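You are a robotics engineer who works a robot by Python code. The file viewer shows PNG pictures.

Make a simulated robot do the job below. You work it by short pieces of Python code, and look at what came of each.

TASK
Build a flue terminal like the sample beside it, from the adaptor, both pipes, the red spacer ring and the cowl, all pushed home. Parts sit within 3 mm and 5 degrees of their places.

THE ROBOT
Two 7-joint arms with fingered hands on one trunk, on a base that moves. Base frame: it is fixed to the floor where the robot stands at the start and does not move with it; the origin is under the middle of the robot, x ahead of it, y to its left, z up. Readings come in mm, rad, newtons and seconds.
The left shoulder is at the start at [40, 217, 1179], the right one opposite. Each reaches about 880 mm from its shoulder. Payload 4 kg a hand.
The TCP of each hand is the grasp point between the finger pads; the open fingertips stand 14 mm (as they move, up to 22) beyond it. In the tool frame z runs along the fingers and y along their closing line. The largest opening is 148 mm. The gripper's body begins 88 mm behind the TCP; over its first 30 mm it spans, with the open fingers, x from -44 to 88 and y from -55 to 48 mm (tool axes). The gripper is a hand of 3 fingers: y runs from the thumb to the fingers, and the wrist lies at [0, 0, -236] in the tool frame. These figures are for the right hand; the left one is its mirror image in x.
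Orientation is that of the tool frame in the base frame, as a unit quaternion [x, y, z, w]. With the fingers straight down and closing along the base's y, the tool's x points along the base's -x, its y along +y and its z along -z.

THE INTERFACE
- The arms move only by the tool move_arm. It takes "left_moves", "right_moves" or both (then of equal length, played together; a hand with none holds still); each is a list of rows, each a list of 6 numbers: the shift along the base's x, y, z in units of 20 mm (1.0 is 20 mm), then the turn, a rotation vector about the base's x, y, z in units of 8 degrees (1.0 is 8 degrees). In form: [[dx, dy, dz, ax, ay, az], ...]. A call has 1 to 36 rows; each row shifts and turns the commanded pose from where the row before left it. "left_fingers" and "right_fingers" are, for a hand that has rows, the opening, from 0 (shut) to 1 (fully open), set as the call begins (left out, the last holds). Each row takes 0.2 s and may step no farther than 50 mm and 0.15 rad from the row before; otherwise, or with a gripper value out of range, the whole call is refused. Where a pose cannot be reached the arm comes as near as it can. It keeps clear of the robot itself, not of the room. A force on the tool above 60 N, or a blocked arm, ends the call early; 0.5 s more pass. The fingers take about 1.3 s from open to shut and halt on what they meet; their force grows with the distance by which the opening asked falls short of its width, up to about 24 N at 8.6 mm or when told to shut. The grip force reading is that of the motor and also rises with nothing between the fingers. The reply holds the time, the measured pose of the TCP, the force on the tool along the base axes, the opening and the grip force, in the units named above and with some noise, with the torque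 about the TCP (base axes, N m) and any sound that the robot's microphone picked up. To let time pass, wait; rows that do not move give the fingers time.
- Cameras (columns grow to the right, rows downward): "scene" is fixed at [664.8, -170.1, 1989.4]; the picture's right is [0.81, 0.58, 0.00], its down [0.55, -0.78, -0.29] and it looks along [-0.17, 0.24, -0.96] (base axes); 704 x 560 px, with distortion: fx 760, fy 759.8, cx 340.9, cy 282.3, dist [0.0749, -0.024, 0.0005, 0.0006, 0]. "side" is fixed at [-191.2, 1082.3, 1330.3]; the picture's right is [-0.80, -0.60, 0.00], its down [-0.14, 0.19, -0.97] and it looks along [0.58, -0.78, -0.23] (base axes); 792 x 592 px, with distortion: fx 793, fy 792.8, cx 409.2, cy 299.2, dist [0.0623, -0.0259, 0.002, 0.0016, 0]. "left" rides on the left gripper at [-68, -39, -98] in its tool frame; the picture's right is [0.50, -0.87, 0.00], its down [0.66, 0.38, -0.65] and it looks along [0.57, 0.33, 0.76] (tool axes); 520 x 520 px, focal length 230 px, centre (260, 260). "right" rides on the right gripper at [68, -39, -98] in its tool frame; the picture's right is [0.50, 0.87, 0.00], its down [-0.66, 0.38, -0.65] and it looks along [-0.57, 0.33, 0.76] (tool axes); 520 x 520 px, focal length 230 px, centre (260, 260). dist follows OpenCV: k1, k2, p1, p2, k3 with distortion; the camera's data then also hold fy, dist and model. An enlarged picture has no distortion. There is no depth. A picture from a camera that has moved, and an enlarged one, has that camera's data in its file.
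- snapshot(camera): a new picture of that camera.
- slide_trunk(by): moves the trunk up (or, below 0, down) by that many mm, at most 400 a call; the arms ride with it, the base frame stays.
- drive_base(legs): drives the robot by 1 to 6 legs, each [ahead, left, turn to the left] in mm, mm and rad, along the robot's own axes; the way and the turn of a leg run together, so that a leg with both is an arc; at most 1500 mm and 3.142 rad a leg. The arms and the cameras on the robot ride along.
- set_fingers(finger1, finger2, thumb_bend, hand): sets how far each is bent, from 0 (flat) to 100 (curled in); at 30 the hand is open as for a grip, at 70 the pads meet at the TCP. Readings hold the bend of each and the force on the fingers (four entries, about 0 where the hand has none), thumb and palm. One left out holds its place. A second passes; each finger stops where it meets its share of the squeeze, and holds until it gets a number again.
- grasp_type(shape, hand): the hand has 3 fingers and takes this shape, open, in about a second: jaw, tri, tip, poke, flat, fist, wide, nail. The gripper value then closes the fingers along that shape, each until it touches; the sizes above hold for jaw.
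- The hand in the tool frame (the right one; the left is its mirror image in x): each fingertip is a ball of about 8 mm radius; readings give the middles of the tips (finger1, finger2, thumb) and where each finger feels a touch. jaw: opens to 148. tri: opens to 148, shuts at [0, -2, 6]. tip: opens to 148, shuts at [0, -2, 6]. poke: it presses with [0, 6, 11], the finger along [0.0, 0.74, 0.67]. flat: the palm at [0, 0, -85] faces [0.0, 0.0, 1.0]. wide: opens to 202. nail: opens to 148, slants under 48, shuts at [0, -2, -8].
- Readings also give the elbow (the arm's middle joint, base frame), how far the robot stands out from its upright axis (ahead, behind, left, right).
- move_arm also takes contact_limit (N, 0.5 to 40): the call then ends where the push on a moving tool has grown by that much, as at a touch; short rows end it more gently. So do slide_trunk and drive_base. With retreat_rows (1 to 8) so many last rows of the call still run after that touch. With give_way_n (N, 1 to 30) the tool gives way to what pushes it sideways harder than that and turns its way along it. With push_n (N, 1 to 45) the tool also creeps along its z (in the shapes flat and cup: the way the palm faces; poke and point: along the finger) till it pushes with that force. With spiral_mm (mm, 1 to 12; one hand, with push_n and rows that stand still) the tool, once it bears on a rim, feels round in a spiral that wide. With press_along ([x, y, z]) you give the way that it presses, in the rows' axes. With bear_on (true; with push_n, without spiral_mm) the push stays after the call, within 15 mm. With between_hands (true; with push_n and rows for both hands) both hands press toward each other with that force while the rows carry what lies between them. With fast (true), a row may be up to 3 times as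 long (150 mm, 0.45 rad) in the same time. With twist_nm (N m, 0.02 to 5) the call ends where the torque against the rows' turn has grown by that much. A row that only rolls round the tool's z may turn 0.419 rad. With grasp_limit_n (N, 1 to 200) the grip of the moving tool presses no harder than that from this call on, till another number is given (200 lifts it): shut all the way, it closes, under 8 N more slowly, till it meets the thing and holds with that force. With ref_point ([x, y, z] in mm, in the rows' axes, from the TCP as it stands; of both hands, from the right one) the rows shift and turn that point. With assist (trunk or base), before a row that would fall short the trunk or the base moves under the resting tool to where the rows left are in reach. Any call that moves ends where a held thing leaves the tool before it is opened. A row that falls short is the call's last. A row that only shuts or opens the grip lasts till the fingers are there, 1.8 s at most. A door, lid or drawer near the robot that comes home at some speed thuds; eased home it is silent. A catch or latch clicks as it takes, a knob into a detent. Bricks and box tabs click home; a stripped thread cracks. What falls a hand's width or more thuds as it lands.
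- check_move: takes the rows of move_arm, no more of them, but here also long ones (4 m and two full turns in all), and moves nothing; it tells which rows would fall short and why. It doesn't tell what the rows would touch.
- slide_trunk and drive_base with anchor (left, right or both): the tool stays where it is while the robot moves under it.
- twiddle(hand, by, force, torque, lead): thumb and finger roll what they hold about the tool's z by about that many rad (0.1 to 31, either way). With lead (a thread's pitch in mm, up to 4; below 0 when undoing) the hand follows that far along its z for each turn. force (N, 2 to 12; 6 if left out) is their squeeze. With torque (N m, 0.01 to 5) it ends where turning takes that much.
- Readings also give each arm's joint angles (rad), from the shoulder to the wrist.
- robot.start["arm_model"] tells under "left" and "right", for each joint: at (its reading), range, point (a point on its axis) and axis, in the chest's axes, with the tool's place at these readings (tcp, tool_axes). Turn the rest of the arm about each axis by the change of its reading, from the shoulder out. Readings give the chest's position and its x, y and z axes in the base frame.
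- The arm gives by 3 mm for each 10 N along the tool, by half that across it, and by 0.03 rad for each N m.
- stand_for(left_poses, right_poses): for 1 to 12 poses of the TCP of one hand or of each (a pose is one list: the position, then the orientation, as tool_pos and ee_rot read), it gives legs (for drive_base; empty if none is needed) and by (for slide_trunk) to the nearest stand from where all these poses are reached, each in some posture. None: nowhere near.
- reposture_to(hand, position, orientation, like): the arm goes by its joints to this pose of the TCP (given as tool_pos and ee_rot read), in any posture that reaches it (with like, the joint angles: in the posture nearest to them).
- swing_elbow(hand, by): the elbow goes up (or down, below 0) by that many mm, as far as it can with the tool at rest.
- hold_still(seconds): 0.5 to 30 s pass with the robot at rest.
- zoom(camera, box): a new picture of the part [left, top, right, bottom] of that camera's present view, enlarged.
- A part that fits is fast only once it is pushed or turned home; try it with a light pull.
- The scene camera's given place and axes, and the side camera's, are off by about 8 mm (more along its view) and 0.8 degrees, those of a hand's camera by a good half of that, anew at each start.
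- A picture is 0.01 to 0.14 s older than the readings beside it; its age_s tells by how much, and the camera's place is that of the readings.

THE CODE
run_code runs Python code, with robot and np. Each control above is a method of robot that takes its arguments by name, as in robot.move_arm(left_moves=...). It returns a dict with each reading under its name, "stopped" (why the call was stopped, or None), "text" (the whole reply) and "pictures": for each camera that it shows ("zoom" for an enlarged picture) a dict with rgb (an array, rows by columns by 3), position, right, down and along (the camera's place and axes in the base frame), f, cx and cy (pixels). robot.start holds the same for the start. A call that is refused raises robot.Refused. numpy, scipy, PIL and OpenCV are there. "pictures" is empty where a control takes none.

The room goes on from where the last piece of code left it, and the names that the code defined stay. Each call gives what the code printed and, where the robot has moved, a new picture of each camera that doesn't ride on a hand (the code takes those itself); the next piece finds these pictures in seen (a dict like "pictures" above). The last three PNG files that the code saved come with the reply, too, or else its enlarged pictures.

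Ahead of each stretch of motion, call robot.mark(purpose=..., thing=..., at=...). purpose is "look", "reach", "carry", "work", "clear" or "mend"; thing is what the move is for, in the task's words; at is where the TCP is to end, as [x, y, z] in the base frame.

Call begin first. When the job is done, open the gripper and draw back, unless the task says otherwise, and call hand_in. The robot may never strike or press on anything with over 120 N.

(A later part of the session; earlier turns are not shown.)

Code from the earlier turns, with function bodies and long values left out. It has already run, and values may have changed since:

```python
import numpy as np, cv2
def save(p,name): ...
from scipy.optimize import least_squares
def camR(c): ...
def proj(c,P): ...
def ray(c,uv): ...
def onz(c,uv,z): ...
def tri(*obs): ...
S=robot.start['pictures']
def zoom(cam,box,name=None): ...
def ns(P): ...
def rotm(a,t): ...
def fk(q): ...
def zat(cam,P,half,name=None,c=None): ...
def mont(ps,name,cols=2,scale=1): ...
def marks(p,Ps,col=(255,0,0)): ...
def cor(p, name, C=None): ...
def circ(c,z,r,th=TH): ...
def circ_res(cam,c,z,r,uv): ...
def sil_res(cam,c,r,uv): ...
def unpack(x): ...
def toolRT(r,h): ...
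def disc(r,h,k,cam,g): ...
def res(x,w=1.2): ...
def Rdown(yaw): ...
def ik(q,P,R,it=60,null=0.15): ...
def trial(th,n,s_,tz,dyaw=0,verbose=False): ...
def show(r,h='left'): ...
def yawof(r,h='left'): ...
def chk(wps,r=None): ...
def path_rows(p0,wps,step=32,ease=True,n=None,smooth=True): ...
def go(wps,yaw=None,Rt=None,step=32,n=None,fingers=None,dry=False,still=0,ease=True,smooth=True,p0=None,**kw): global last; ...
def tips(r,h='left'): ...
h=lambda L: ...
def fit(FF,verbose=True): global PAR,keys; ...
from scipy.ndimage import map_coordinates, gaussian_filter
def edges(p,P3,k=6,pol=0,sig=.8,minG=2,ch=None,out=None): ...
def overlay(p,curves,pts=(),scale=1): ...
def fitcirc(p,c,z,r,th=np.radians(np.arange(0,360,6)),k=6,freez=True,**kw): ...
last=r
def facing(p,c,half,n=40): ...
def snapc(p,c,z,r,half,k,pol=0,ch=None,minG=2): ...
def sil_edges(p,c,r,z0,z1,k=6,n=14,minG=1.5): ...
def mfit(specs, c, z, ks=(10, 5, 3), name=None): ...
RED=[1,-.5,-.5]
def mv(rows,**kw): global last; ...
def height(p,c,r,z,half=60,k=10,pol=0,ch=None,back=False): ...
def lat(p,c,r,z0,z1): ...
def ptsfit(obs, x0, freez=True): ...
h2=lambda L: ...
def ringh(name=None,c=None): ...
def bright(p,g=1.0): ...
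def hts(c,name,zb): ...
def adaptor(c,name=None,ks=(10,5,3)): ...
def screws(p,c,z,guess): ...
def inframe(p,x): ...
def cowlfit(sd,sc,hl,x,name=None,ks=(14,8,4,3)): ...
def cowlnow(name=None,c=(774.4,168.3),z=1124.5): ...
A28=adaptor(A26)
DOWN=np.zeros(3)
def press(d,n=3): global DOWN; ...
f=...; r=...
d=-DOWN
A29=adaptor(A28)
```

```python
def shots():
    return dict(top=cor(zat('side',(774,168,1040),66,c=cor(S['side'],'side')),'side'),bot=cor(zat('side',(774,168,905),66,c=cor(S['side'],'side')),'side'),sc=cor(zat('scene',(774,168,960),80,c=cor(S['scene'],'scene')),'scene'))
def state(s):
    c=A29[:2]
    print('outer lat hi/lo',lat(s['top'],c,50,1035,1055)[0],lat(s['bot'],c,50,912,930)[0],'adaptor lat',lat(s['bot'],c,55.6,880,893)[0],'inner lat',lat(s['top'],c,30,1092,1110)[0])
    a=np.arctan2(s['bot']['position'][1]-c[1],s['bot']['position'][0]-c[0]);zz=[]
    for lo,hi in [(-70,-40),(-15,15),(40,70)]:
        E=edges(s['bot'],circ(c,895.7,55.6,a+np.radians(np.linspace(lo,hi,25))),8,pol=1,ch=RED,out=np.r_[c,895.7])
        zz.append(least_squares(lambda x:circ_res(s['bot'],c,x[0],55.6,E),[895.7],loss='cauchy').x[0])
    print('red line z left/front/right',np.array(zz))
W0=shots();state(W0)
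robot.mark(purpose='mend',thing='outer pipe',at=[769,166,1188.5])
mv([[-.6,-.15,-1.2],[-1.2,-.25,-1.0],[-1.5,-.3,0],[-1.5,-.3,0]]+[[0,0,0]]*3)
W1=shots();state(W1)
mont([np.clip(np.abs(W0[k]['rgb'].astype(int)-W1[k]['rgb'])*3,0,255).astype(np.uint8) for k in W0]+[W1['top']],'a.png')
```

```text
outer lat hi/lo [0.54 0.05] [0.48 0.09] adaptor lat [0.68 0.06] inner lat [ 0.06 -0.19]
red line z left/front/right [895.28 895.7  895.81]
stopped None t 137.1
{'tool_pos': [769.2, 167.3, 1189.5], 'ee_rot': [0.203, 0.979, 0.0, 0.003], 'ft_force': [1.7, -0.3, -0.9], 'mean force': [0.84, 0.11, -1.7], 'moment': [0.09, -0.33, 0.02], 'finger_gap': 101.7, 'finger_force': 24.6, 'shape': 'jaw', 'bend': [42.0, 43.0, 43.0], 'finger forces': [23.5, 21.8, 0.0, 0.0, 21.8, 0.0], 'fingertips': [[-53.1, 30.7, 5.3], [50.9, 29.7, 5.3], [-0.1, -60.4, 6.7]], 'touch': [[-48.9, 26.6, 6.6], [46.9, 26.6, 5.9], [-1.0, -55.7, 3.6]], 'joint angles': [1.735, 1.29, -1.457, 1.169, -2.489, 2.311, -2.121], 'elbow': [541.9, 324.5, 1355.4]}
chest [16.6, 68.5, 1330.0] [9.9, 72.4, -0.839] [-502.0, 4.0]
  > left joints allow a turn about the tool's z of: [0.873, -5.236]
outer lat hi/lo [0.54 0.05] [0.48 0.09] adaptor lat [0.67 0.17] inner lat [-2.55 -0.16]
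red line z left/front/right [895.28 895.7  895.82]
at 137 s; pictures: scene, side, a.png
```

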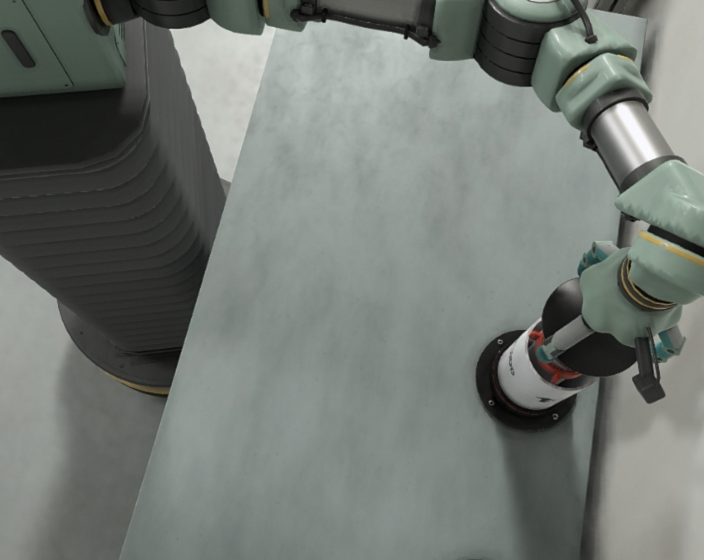

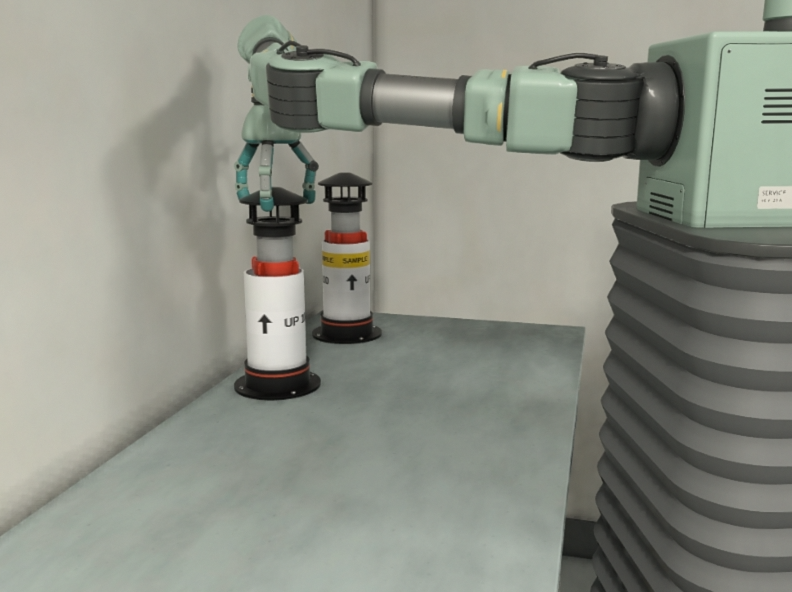

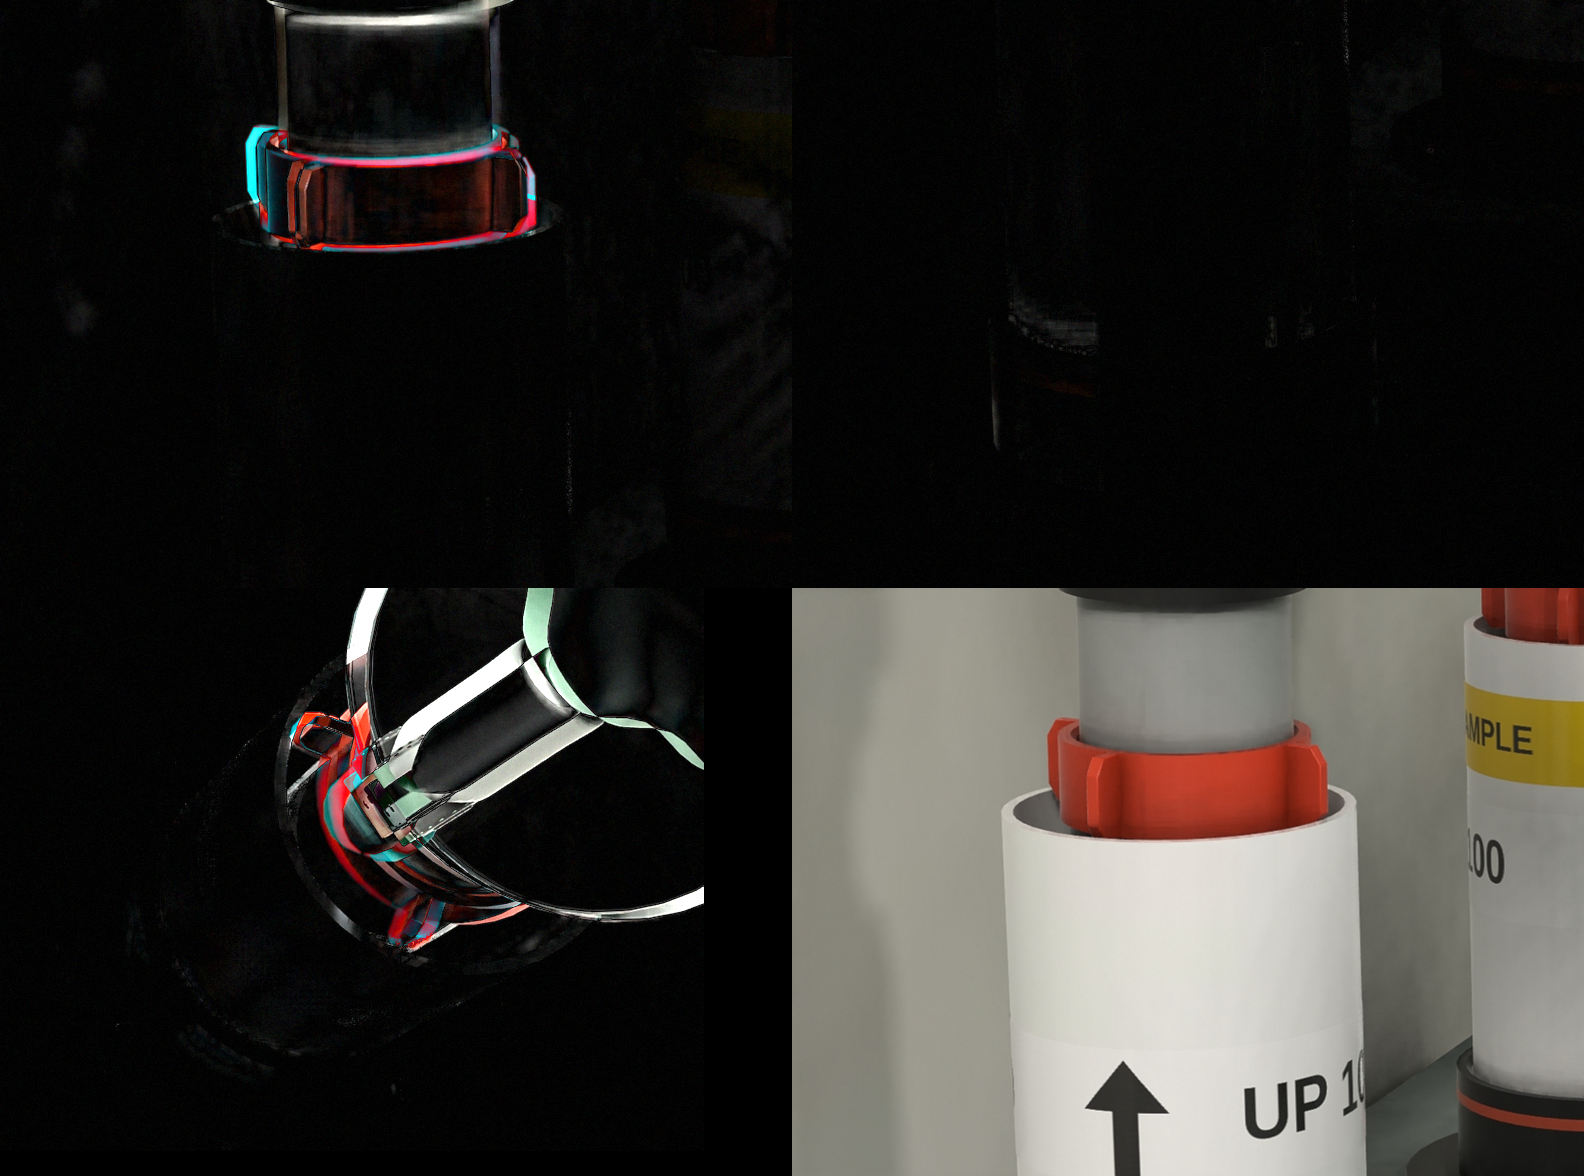

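```python
mv([[-1,-.2,0]]*3+[[0,0,0]]*3)
W2=shots();state(W2)
f=np.array(last['left_mean force']);m=np.array(last['left_moment']);T=np.array(last['left_tool_pos'])
print('moment about the socket, taken up at the rim -> N',(m[1]+f[0]*.315)/.19,(-m[0]+f[1]*.315)/.19)
mont([np.clip(np.abs(W0[k]['rgb'].astype(int)-W2[k]['rgb'])*3,0,255).astype(np.uint8) for k in W0]+[W2['top']],'a.png')
```

```text
stopped None t 138.4
{'tool_pos': [767.6, 166.3, 1189.4], 'ee_rot': [0.205, 0.979, 0.0, 0.004], 'ft_force': [2.1, -0.1, -0.3], 'mean force': [2.04, 0.48, -0.24], 'moment': [0.12, -0.34, 0.0], 'finger_gap': 101.7, 'finger_force': 23.8, 'shape': 'jaw', 'bend': [41.0, 43.0, 43.0], 'finger forces': [24.1, 20.8, 0.1, 0.0, 21.3, 0.0], 'fingertips': [[-53.1, 30.7, 5.3], [49.6, 30.2, 6.4], [-0.1, -60.4, 6.7]], 'touch': [[-50.2, 27.2, 6.2], [45.5, 28.0, 5.8], [-0.8, -55.8, 4.0]], 'joint angles': [1.733, 1.297, -1.454, 1.189, -2.487, 2.313, -2.11], 'elbow': [537.7, 322.5, 1356.0]}
chest [16.8, 68.4, 1330.0] [9.9, 72.3, -0.839] [-502.0, 4.0]
  > left joints allow a turn about the tool's z of: [0.873, -5.236]
Traceback (most recent call last):
  File "code70", line 3, in <module>
    W2=shots();state(W2)
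               ~~~~~^^^^
  File "code69", line 6, in state
    print('outer lat hi/lo',lat(s['top'],c,50,1035,1055)[0],lat(s['bot'],c,50,912,930)[0],'adaptor lat',lat(s['bot'],c,55.6,880,893)[0],'inner lat',lat(s['top'],c,30,1092,1110)[0])
                                                                                                                                                    ~~~^^^^^^^^^^^^^^^^^^^^^^^^^
  File "code32", line 9, in lat
    E=sil_edges(p,c,r,z0,z1,k=14);w=np.array(c)-p['position'][:2];w/=np.linalg.norm(w);t=np.array([-w[1],w[0]])
  File "code23", line 12, in sil_edges
    return np.vstack(E)
           ~~~~~~~~~^^^
ValueError: need at least one array to concatenate
at 138 s; pictures: scene, side, 277_zoom.png, 278_zoom.png, 279_zoom.png
```

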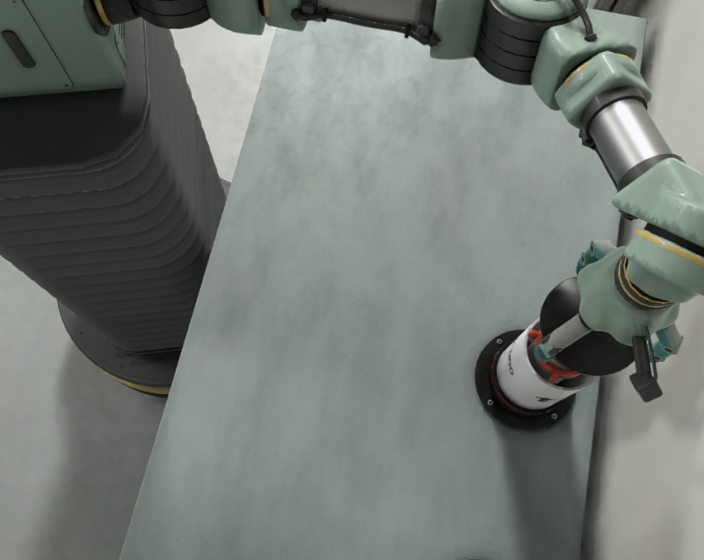

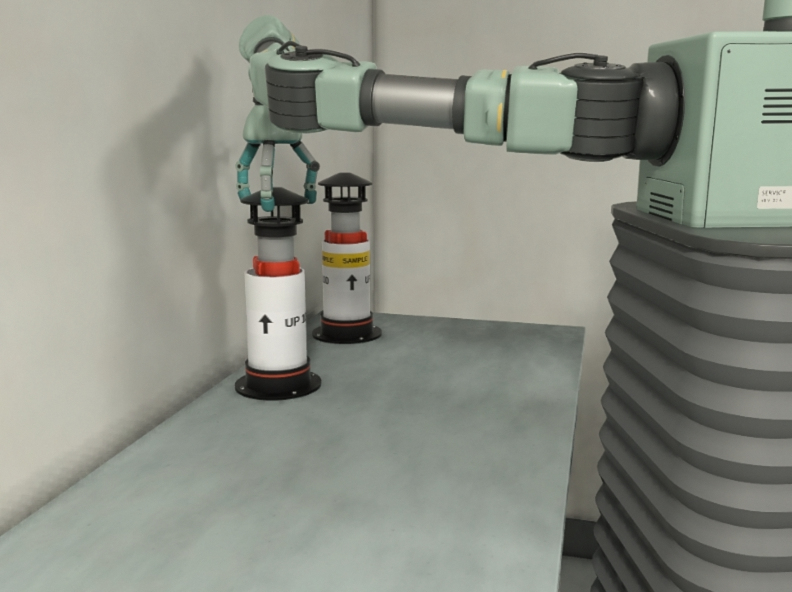

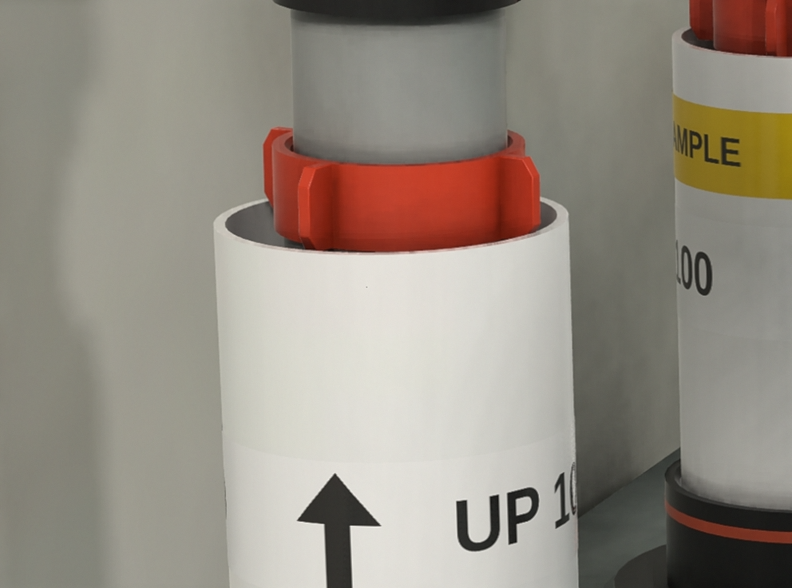

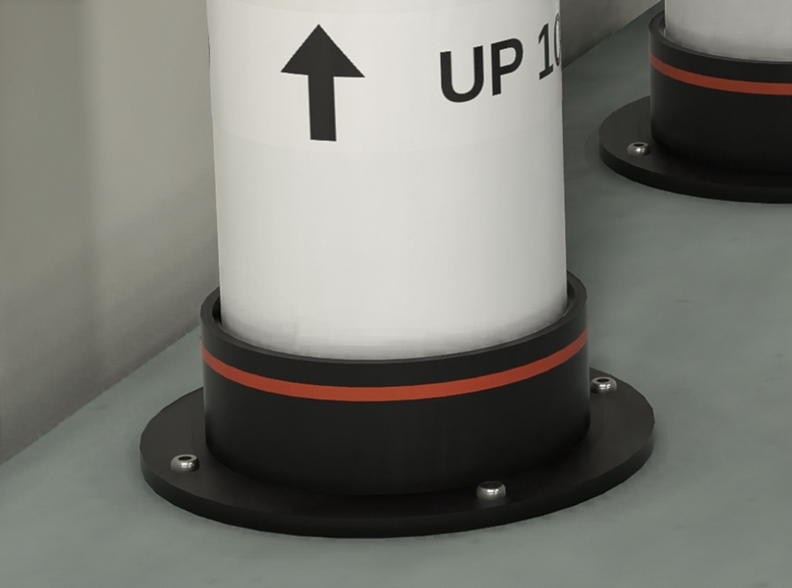

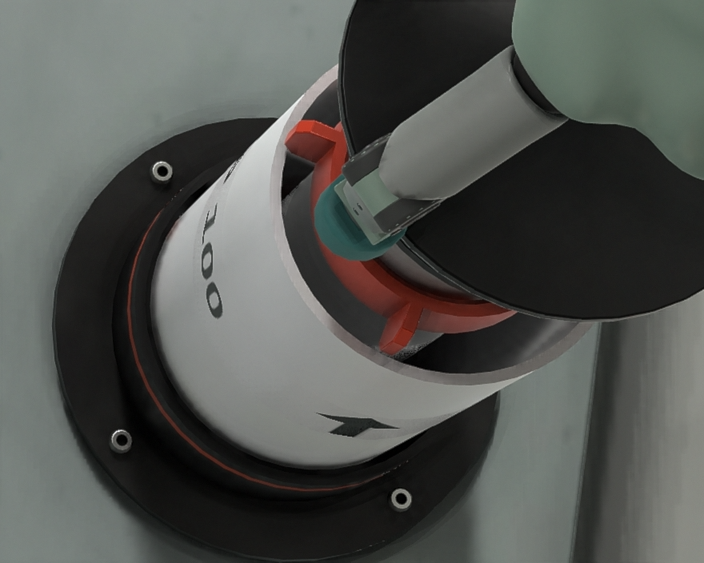

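```python
def state(s):
    c=A29[:2]
    print('outer lat hi/lo',lat(s['top'],c,50,1035,1055)[0],lat(s['bot'],c,50,912,930)[0],'adaptor lat',lat(s['bot'],c,55.6,880,893)[0])
    a=np.arctan2(s['bot']['position'][1]-c[1],s['bot']['position'][0]-c[0]);zz=[]
    for lo,hi in [(-70,-40),(-15,15),(40,70)]:
        E=edges(s['bot'],circ(c,895.7,55.6,a+np.radians(np.linspace(lo,hi,25))),8,pol=1,ch=RED,out=np.r_[c,895.7])
        zz.append(least_squares(lambda x:circ_res(s['bot'],c,x[0],55.6,E),[895.7],loss='cauchy').x[0])
    print('red line z left/front/right',np.array(zz))
state(W0);state(W2)
def flow(k,u,v,w=22):
    a,b=[cv2.cvtColor(W[k]['rgb'],cv2.COLOR_RGB2GRAY).astype(np.float32) for W in (W0,W2)]
    t=a[v-w:v+w,u-w:u+w];M=np.array([[1,0,u-w],[0,1,v-w]],np.float32)
    _,M=cv2.findTransformECC(t,b,M,cv2.MOTION_TRANSLATION,(3,100,1e-6),None,3);return M[:,2]-[u-w,v-w]
print('side: screws',[flow('bot',*p) for p in [(185,462),(492,490),(603,384)]],'arrow',flow('bot',320,70,45),'sample screw',flow('bot',638,149))
print('scene: screws',[flow('sc',*p,16) for p in [(162,172),(121,440),(401,499)]],'arrow',flow('sc',358,426,30),'100',flow('sc',213,295,22))
mont([np.clip(np.abs(W0[k]['rgb'].astype(int)-W2[k]['rgb'])*3,0,255).astype(np.uint8) for k in W0],'a.png')
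```

```text
outer lat hi/lo [0.54 0.05] [0.48 0.09] adaptor lat [0.68 0.06]
red line z left/front/right [895.28 895.7  895.81]
outer lat hi/lo [-0.65  0.08] [-0.7   0.12] adaptor lat [-0.53  0.15]
red line z left/front/right [895.62 895.46 895.01]
side: screws [array([3.9 , 0.41]), array([3.69, 0.62]), array([4.25, 0.71])] arrow [3.94 0.49] sample screw [ 0.02 -0.03]
scene: screws [array([-3.59, -1.5 ]), array([-4.11, -1.76]), array([-4.38, -1.13])] arrow [-4.77 -1.59] 100 [-4.48 -1.82]
at 138 s; pictures: a.png
```

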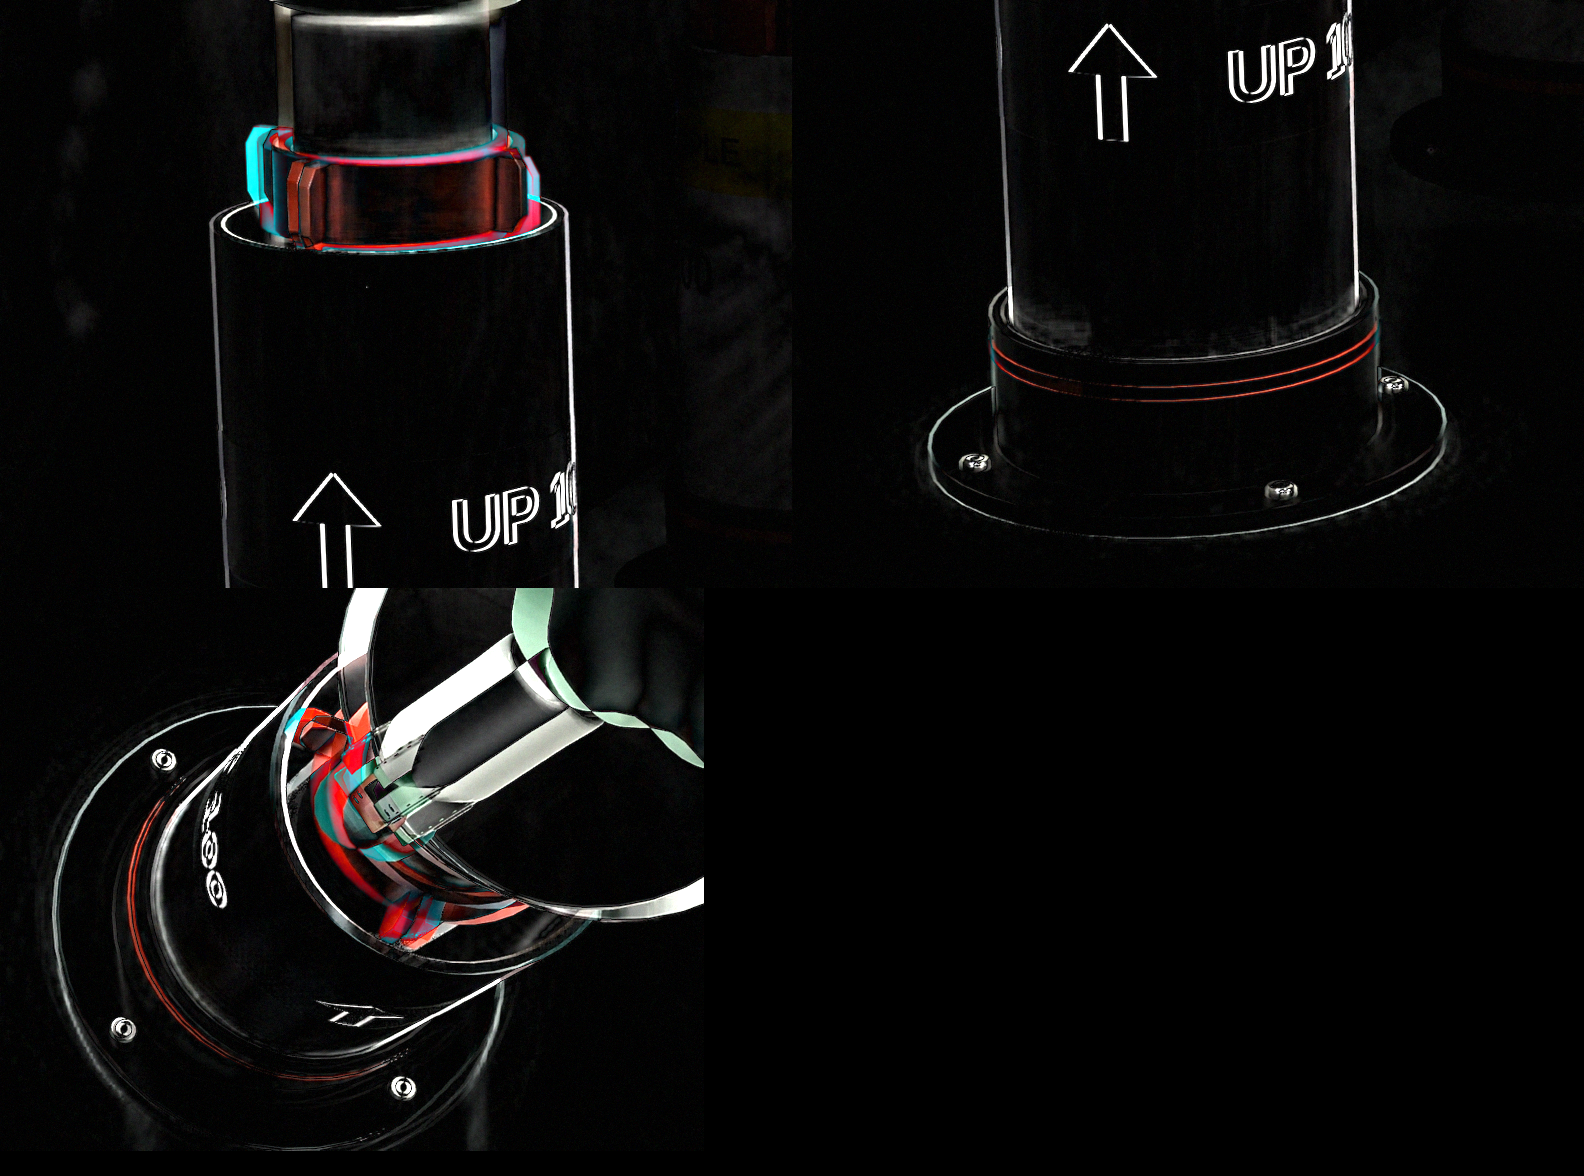

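```python
robot.mark(purpose='mend',thing='inner pipe',at=[773,167,1229])
mv([[2.2,.4,0],[2.6,.6,.5],[1.4,.3,2],[.3,0,5],[0,0,8],[0,0,9],[0,0,8],[0,0,5],[0,0,2.5]]+[[0,0,0]]*2)
A30=adaptor(A29)
T=np.array(last['left_tool_pos'])
sd=cor(zat('side',(773,168,1185),52,c=cor(S['side'],'side')),'side');sc=cor(zat('scene',(773,168,1190),72,c=cor(S['scene'],'scene')),'scene')
K=cowlfit(sd,sc,None,np.r_[773.3,168.3,T[2]-62.6,0,0],'a.png');print(K[2]-857.6-267.3)
s2=cor(zat('side',(773,168,1110),66,'b.png',c=cor(S['side'],'side')),'side')
print(lat(s2,A30[:2],30,1135,1162),lat(s2,A30[:2],30,1066,1088),lat(s2,A30[:2],50,1035,1055))
```

```text
stopped None t 140.7
{'tool_pos': [772.9, 167.4, 1227.6], 'ee_rot': [0.204, 0.979, -0.002, -0.001], 'ft_force': [0.7, 0.2, -3.3], 'mean force': [-0.32, 0.54, -2.47], 'moment': [-0.01, 0.01, 0.02], 'finger_gap': 101.7, 'finger_force': 23.7, 'shape': 'jaw', 'bend': [42.0, 43.0, 43.0], 'finger forces': [22.2, 21.9, 0.0, 0.1, 22.2, 0.0], 'fingertips': [[-53.1, 30.7, 5.3], [51.3, 28.8, 6.5], [-0.1, -60.4, 6.7]], 'touch': [[-50.0, 26.5, 6.7], [46.6, 27.2, 5.9], [-0.6, -55.9, 4.2]], 'joint angles': [1.939, 1.241, -1.623, 1.077, -2.522, 2.412, -2.236], 'elbow': [541.9, 310.2, 1381.2]}
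chest [17.5, 68.5, 1329.3] [9.9, 72.3, -0.839] [-502.0, 4.0]
  > left joints allow a turn about the tool's z of: [0.873, -5.411]
[773.44 168.22 857.57] [(40, -0.24, 0.5), (40, 0.95, 0.95), (21, -0.05, 1.0)]
[ 773.44  168.14 1165.69   -0.1     0.07] [(26, 0.57, 0.57), (28, 0.0, 0.0), (22, -1.36, 1.36), (24, 0.03, 0.2), (35, 0.19, 1.47)]
40.78847007544306
(array([-0.13, -0.14]), array([0.69, 0.73])) (array([-0.26, -0.04]), array([0.69, 0.73])) (array([0.52, 0.08]), array([0.69, 0.73]))
at 141 s; pictures: scene, side, a.png, b.png
```

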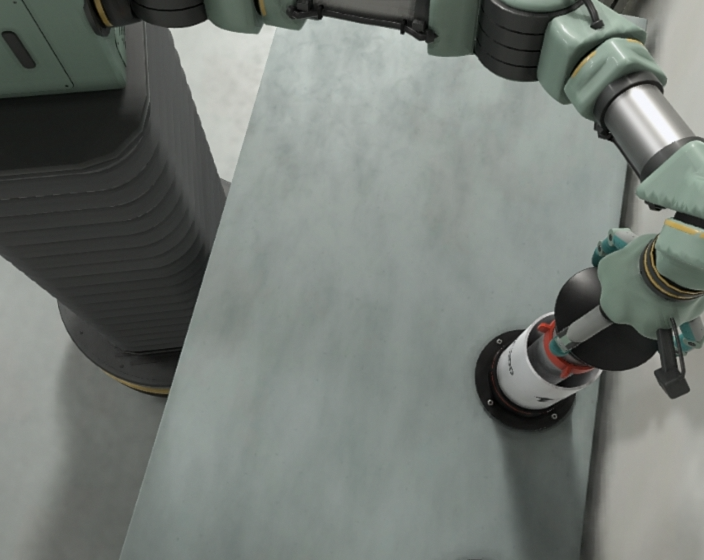

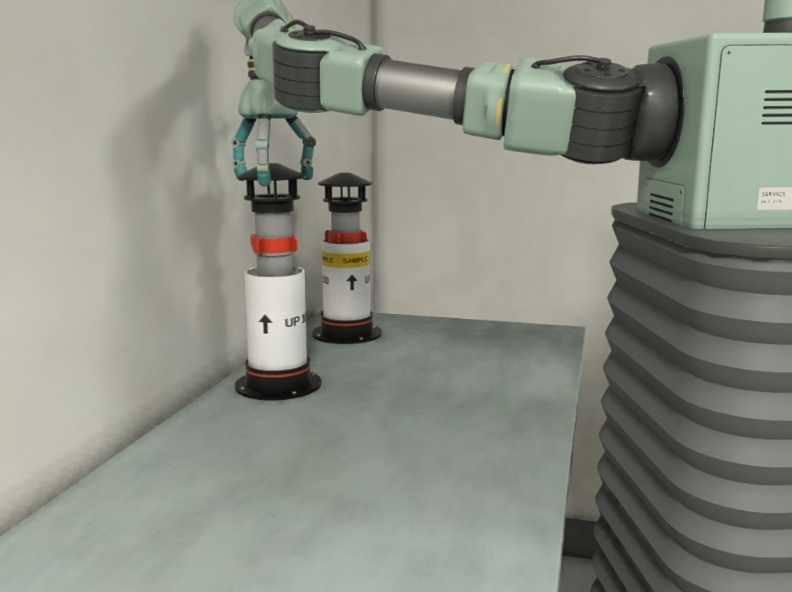

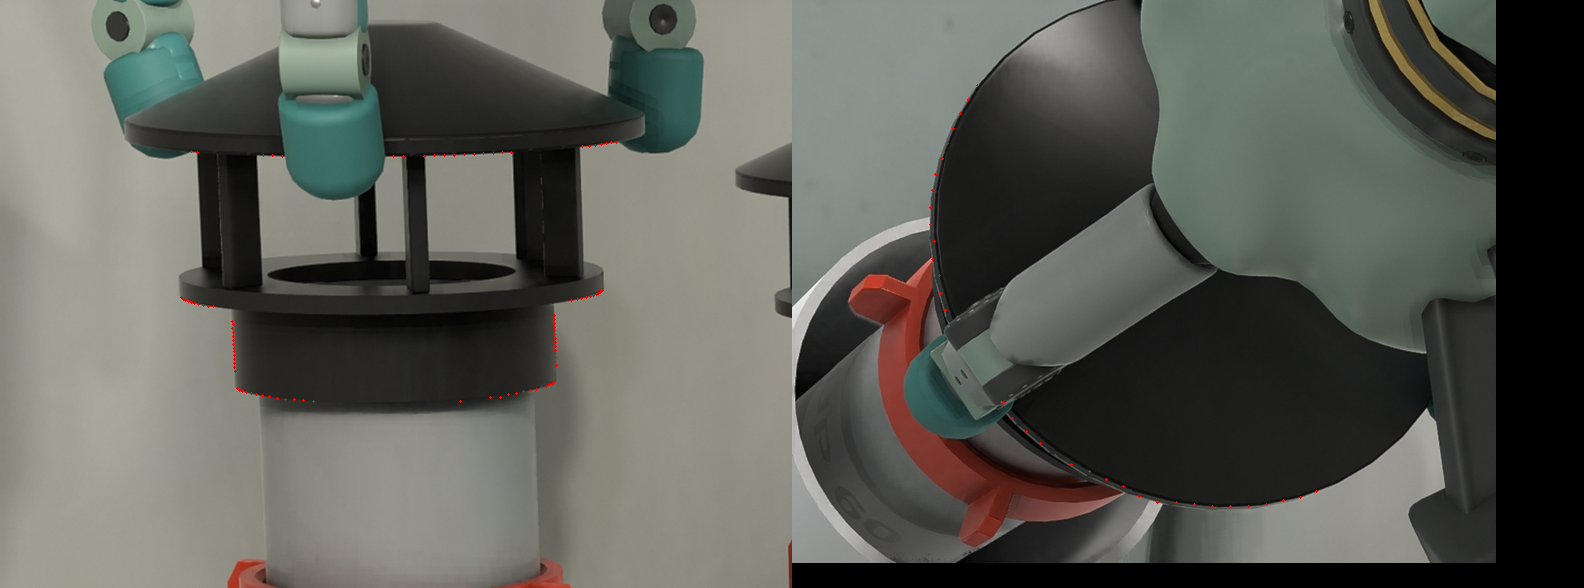

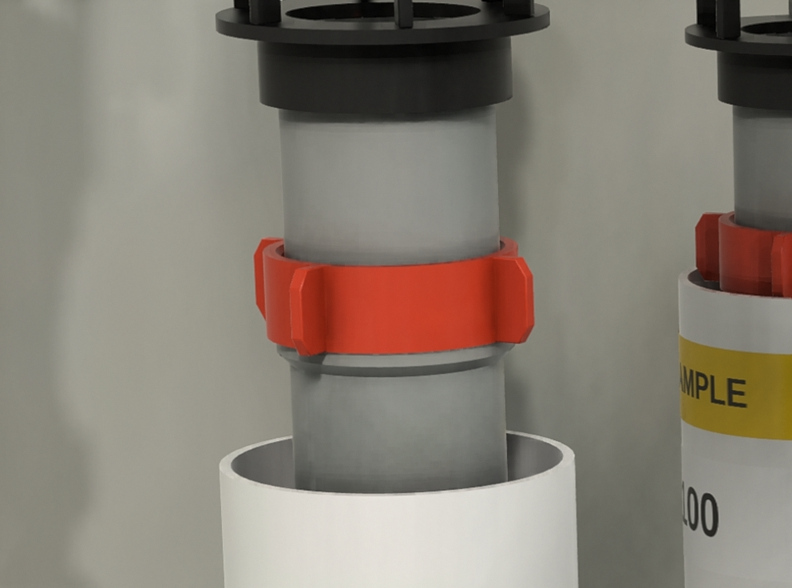

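```python
W3={'top':s2}
mv([[.2,.3,-2],[.1,.2,-3],[0,0,-3],[0,0,-3]]+[[0,0,-4]]*6+[[0,0,-3],[0,0,-2.5],[0,0,-1.5]]+[[0,0,0]]*3,contact_limit=6)
K=cowlnow('a.png',c=(773.4,168.5),z=last['left_tool_pos'][2]-62.4)
```

```text
stopped None t 144.4
{'tool_pos': [773.6, 167.0, 1188.5], 'ee_rot': [0.204, 0.979, -0.002, 0.0], 'ft_force': [0.3, -0.8, 0.8], 'mean force': [-0.29, 0.29, 1.07], 'moment': [-0.02, -0.03, -0.01], 'finger_gap': 101.6, 'finger_force': 24.1, 'shape': 'jaw', 'bend': [42.0, 43.0, 43.0], 'finger forces': [22.2, 21.4, 0.0, 0.0, 22.4, 0.0], 'fingertips': [[-53.1, 30.7, 5.3], [51.3, 28.8, 6.5], [-0.1, -60.4, 6.7]], 'touch': [[-49.1, 26.8, 6.4], [47.0, 27.3, 6.5], [-0.9, -55.8, 4.0]], 'joint angles': [1.803, 1.278, -1.557, 1.129, -2.433, 2.276, -2.122], 'elbow': [544.4, 319.3, 1363.4]}
chest [17.6, 70.0, 1330.1] [9.9, 72.3, -0.839] [-502.0, 4.0]
  > left joints allow a turn about the tool's z of: [0.873, -5.236]
[ 773.84  168.24 1126.14   -0.24   -0.02] [(27, 0.53, 0.53), (28, 0.01, 0.01), (22, -1.26, 1.26), (33, 0.03, 0.46), (33, -0.22, 0.72)]
cowl bottom over bench 268.54382315851024
at 144 s; pictures: scene, side, a.png
```

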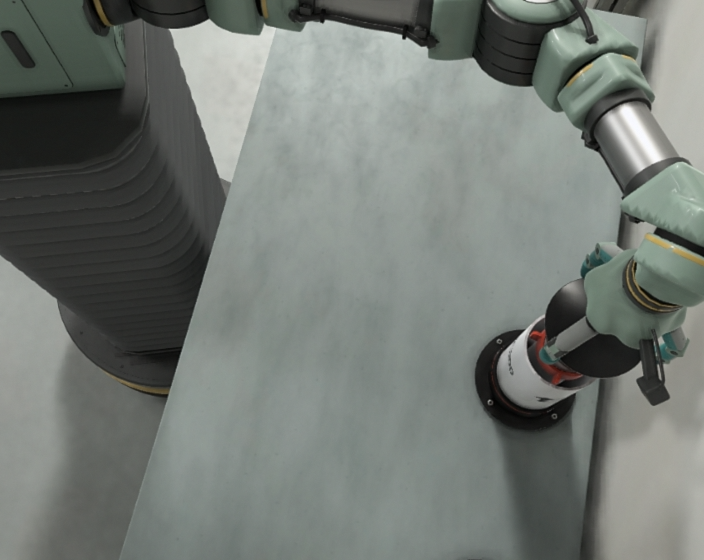

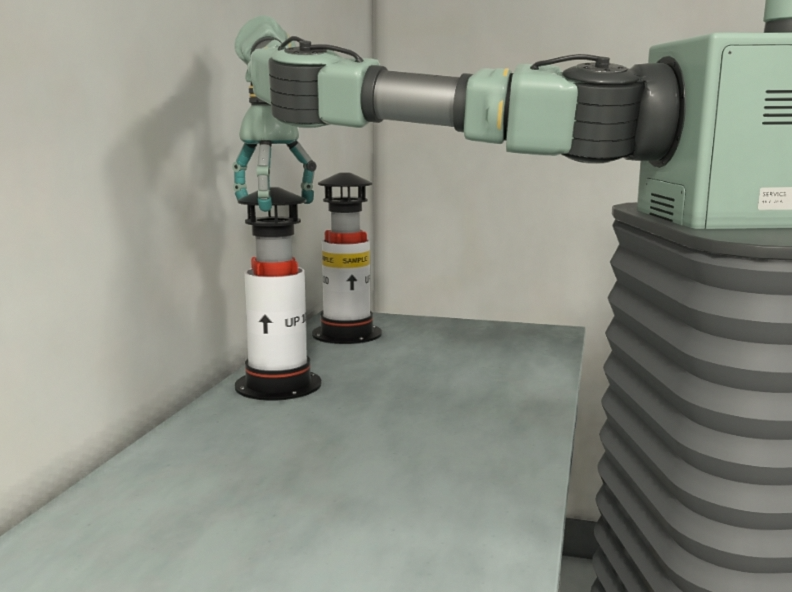

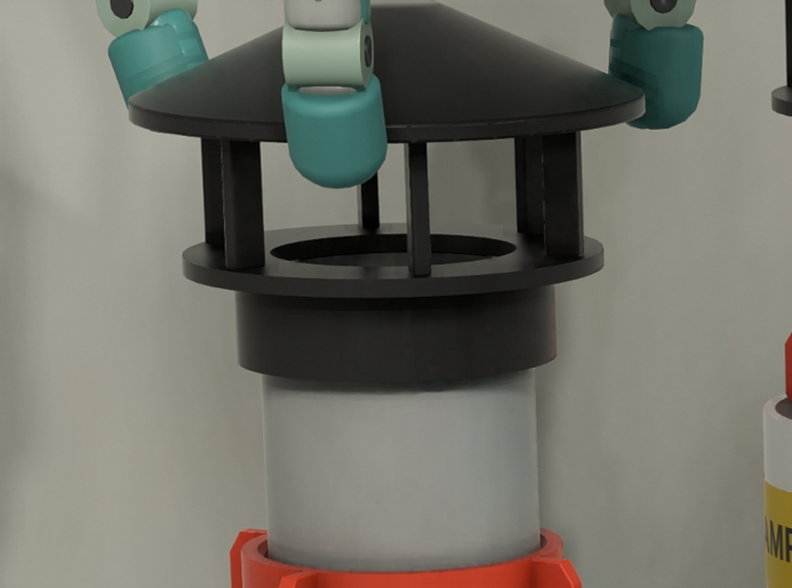

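```python
robot.mark(purpose='work',thing='inner pipe',at=[773.3,167.3,1186.8])
DOWN=np.zeros(3)
r=press([.5,1.3,-7],4)
for i in range(3):
    f=np.array(r['left_mean force'])
    if 'heard' in r['text'] or f[2]>24 or min(t[2] for t in r['left_touch'])<3: break
    r=press([np.clip(.12+.2*f[0],-.4,.5),np.clip(.35+.2*f[1],-.5,.7),-2.8],2)
print(DOWN)
K=cowlnow('a.png',c=(773.4,168.5),z=1125)
```

```text
stopped None t 145.6
{'tool_pos': [772.9, 167.1, 1186.7], 'ee_rot': [0.205, 0.979, -0.003, 0.002], 'ft_force': [-1.0, 0.8, 11.7], 'mean force': [-0.15, 0.32, 11.06], 'moment': [0.05, 0.04, 0.0], 'finger_gap': 101.6, 'finger_force': 24.4, 'shape': 'jaw', 'bend': [42.0, 43.0, 43.0], 'finger forces': [21.8, 21.5, 0.1, 0.0, 22.2, 0.1], 'fingertips': [[-53.1, 30.7, 5.3], [51.3, 28.8, 6.5], [-0.1, -60.4, 6.7]], 'touch': [[-49.4, 27.0, 6.1], [47.0, 27.2, 6.1], [-1.3, -56.1, 3.5]], 'joint angles': [1.791, 1.279, -1.548, 1.127, -2.424, 2.26, -2.115], 'elbow': [543.9, 319.7, 1359.2]}
chest [14.2, 68.3, 1329.8] [9.9, 72.4, -0.839] [-502.0, 4.0]
  > left joints allow a turn about the tool's z of: [0.873, -5.236]
stopped None t 146.5
{'tool_pos': [772.5, 167.1, 1186.4], 'ee_rot': [0.204, 0.979, -0.003, 0.003], 'ft_force': [1.1, 0.7, 18.2], 'mean force': [1.11, 0.3, 17.18], 'moment': [0.02, 0.04, 0.0], 'finger_gap': 101.6, 'finger_force': 24.4, 'shape': 'jaw', 'bend': [41.0, 43.0, 43.0], 'finger forces': [22.6, 21.6, 0.0, 0.0, 21.7, 0.0], 'fingertips': [[-53.1, 30.7, 5.3], [49.5, 29.9, 5.6], [-0.1, -60.4, 6.7]], 'touch': [[-48.9, 27.3, 6.3], [45.9, 26.5, 6.7], [-1.7, -55.5, 3.5]], 'joint angles': [1.785, 1.281, -1.546, 1.129, -2.423, 2.255, -2.112], 'elbow': [540.7, 318.5, 1359.6]}
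chest [14.3, 67.5, 1329.7] [9.9, 72.3, -0.839] [-502.0, 4.0]
  > left joints allow a turn about the tool's z of: [0.873, -5.236]
stopped None t 147.4
{'tool_pos': [771.4, 167.4, 1186.2], 'ee_rot': [0.204, 0.979, -0.004, 0.003], 'ft_force': [0.2, 0.5, 21.5], 'mean force': [2.48, 0.79, 21.33], 'moment': [0.03, 0.03, 0.01], 'finger_gap': 101.1, 'finger_force': 24.2, 'shape': 'jaw', 'bend': [41.0, 43.0, 43.0], 'finger forces': [22.7, 21.7, 0.0, 0.0, 21.6, 0.0], 'fingertips': [[-53.1, 30.7, 5.3], [49.5, 29.9, 5.6], [-0.1, -60.4, 6.7]], 'touch': [[-49.2, 26.7, 6.4], [46.3, 27.0, 5.1], [-1.1, -56.1, 4.0]], 'joint angles': [1.784, 1.281, -1.543, 1.127, -2.419, 2.251, -2.112], 'elbow': [540.7, 318.5, 1359.6]}
chest [13.8, 67.5, 1329.7] [9.9, 72.4, -0.839] [-502.0, 4.0]
  > left joints allow a turn about the tool's z of: [0.873, -5.236]
stopped None t 148.8
{'tool_pos': [773.2, 167.2, 1178.2], 'ee_rot': [0.205, 0.979, -0.01, 0.001], 'ft_force': [-1.6, -0.8, 9.6], 'mean force': [-0.25, 0.06, 16.89], 'moment': [-0.5, 0.05, -0.07], 'finger_gap': 97.0, 'finger_force': 24.4, 'shape': 'jaw', 'bend': [43.0, 46.0, 44.0], 'finger forces': [18.3, 17.9, 0.0, 0.0, 22.2, 0.0], 'fingertips': [[-50.6, 28.9, 6.5], [46.6, 27.0, 5.0], [0.2, -59.2, 4.3]], 'touch': [[-48.1, 27.9, -1.6], [45.7, 27.5, -2.7], [-0.9, -56.5, -0.4]], 'joint angles': [1.758, 1.292, -1.531, 1.133, -2.389, 2.224, -2.098], 'elbow': [541.2, 319.4, 1353.4]}
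chest [14.6, 69.7, 1329.2] [9.9, 72.3, -0.839] [-502.0, 4.0]
  > left joints allow a turn about the tool's z of: [0.873, -5.236]
[  1.43   2.63 -15.4 ]
[ 773.73  167.88 1124.93   -0.25   -0.07] [(27, 0.65, 0.65), (28, 0.0, 0.0), (22, -1.1, 1.1), (22, -0.1, 0.49), (32, -0.04, 0.57)]
cowl bottom over bench 267.33316897626435
at 149 s; pictures: scene, side, a.png
```

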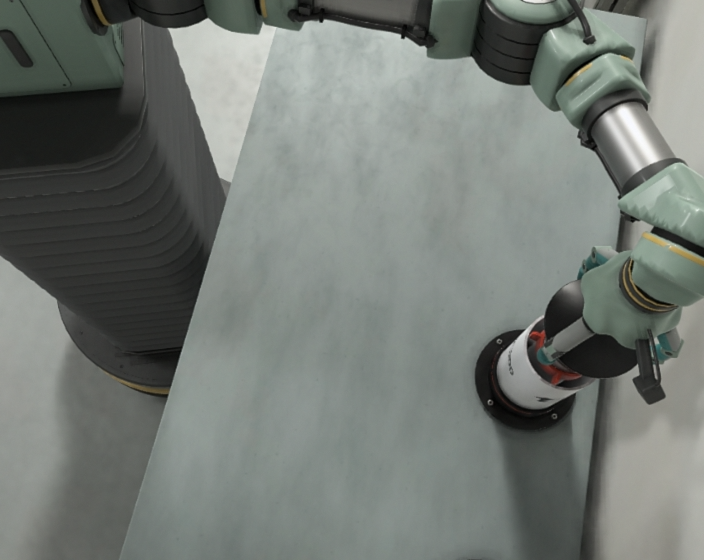

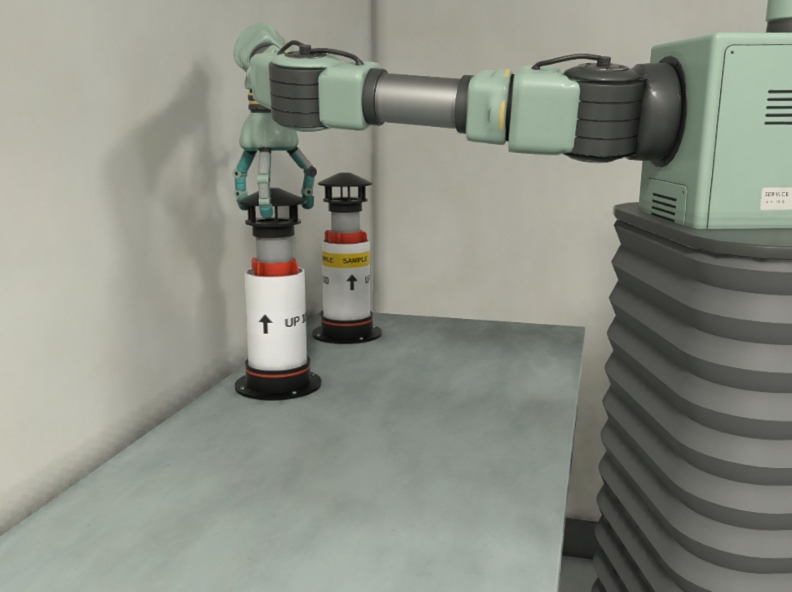

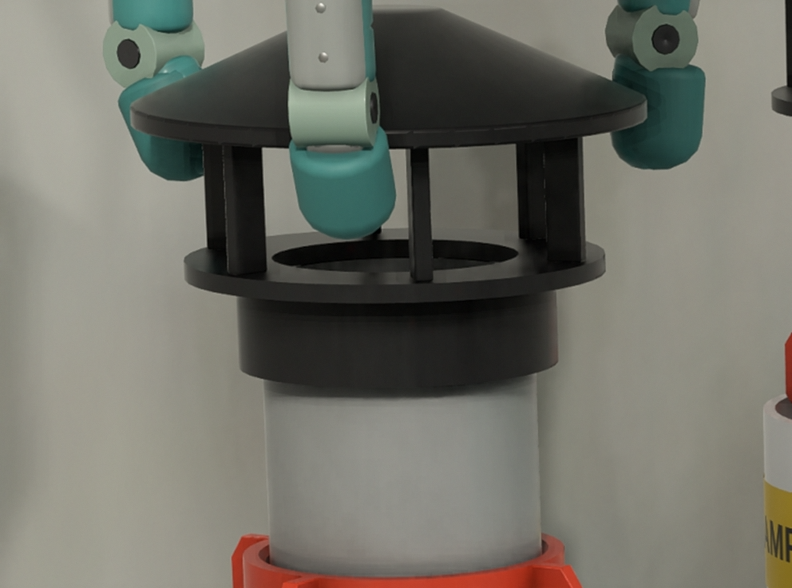

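```python
W4=shots()
def rowedges(p,v0,v1,uL,uR,ch):
    g=gaussian_filter(p['rgb'].astype(float)@np.array(ch,float),.8)[v0:v1].mean(0);d=np.abs(np.gradient(g));out=[]
    for u in (uL,uR):
        i=u-5+d[u-5:u+6].argmax();a,b,c=d[i-1:i+2];out.append(i+.5*(a-c)/(a-2*b+c))
    return np.array(out)
ims=[]
for nm,p in [('W0',W0['top']),('W1',W1['top']),('W2',W2['top']),('W3',W3['top']),('now',W4['top'])]:
    R_=p['rgb'].astype(float)@np.array(RED);m=(R_>50);m[:,600:]=0
    vs,us=np.nonzero(m);v0=vs.min();u0=int((us.min()+us.max())/2)
    ims.append(cv2.resize(p['rgb'][v0-30:v0+130,u0-170:u0+170],None,fx=2.3,fy=2.3,interpolation=cv2.INTER_CUBIC))
mont(ims,'a.png')
```

```text
at 149 s; pictures: a.png
```

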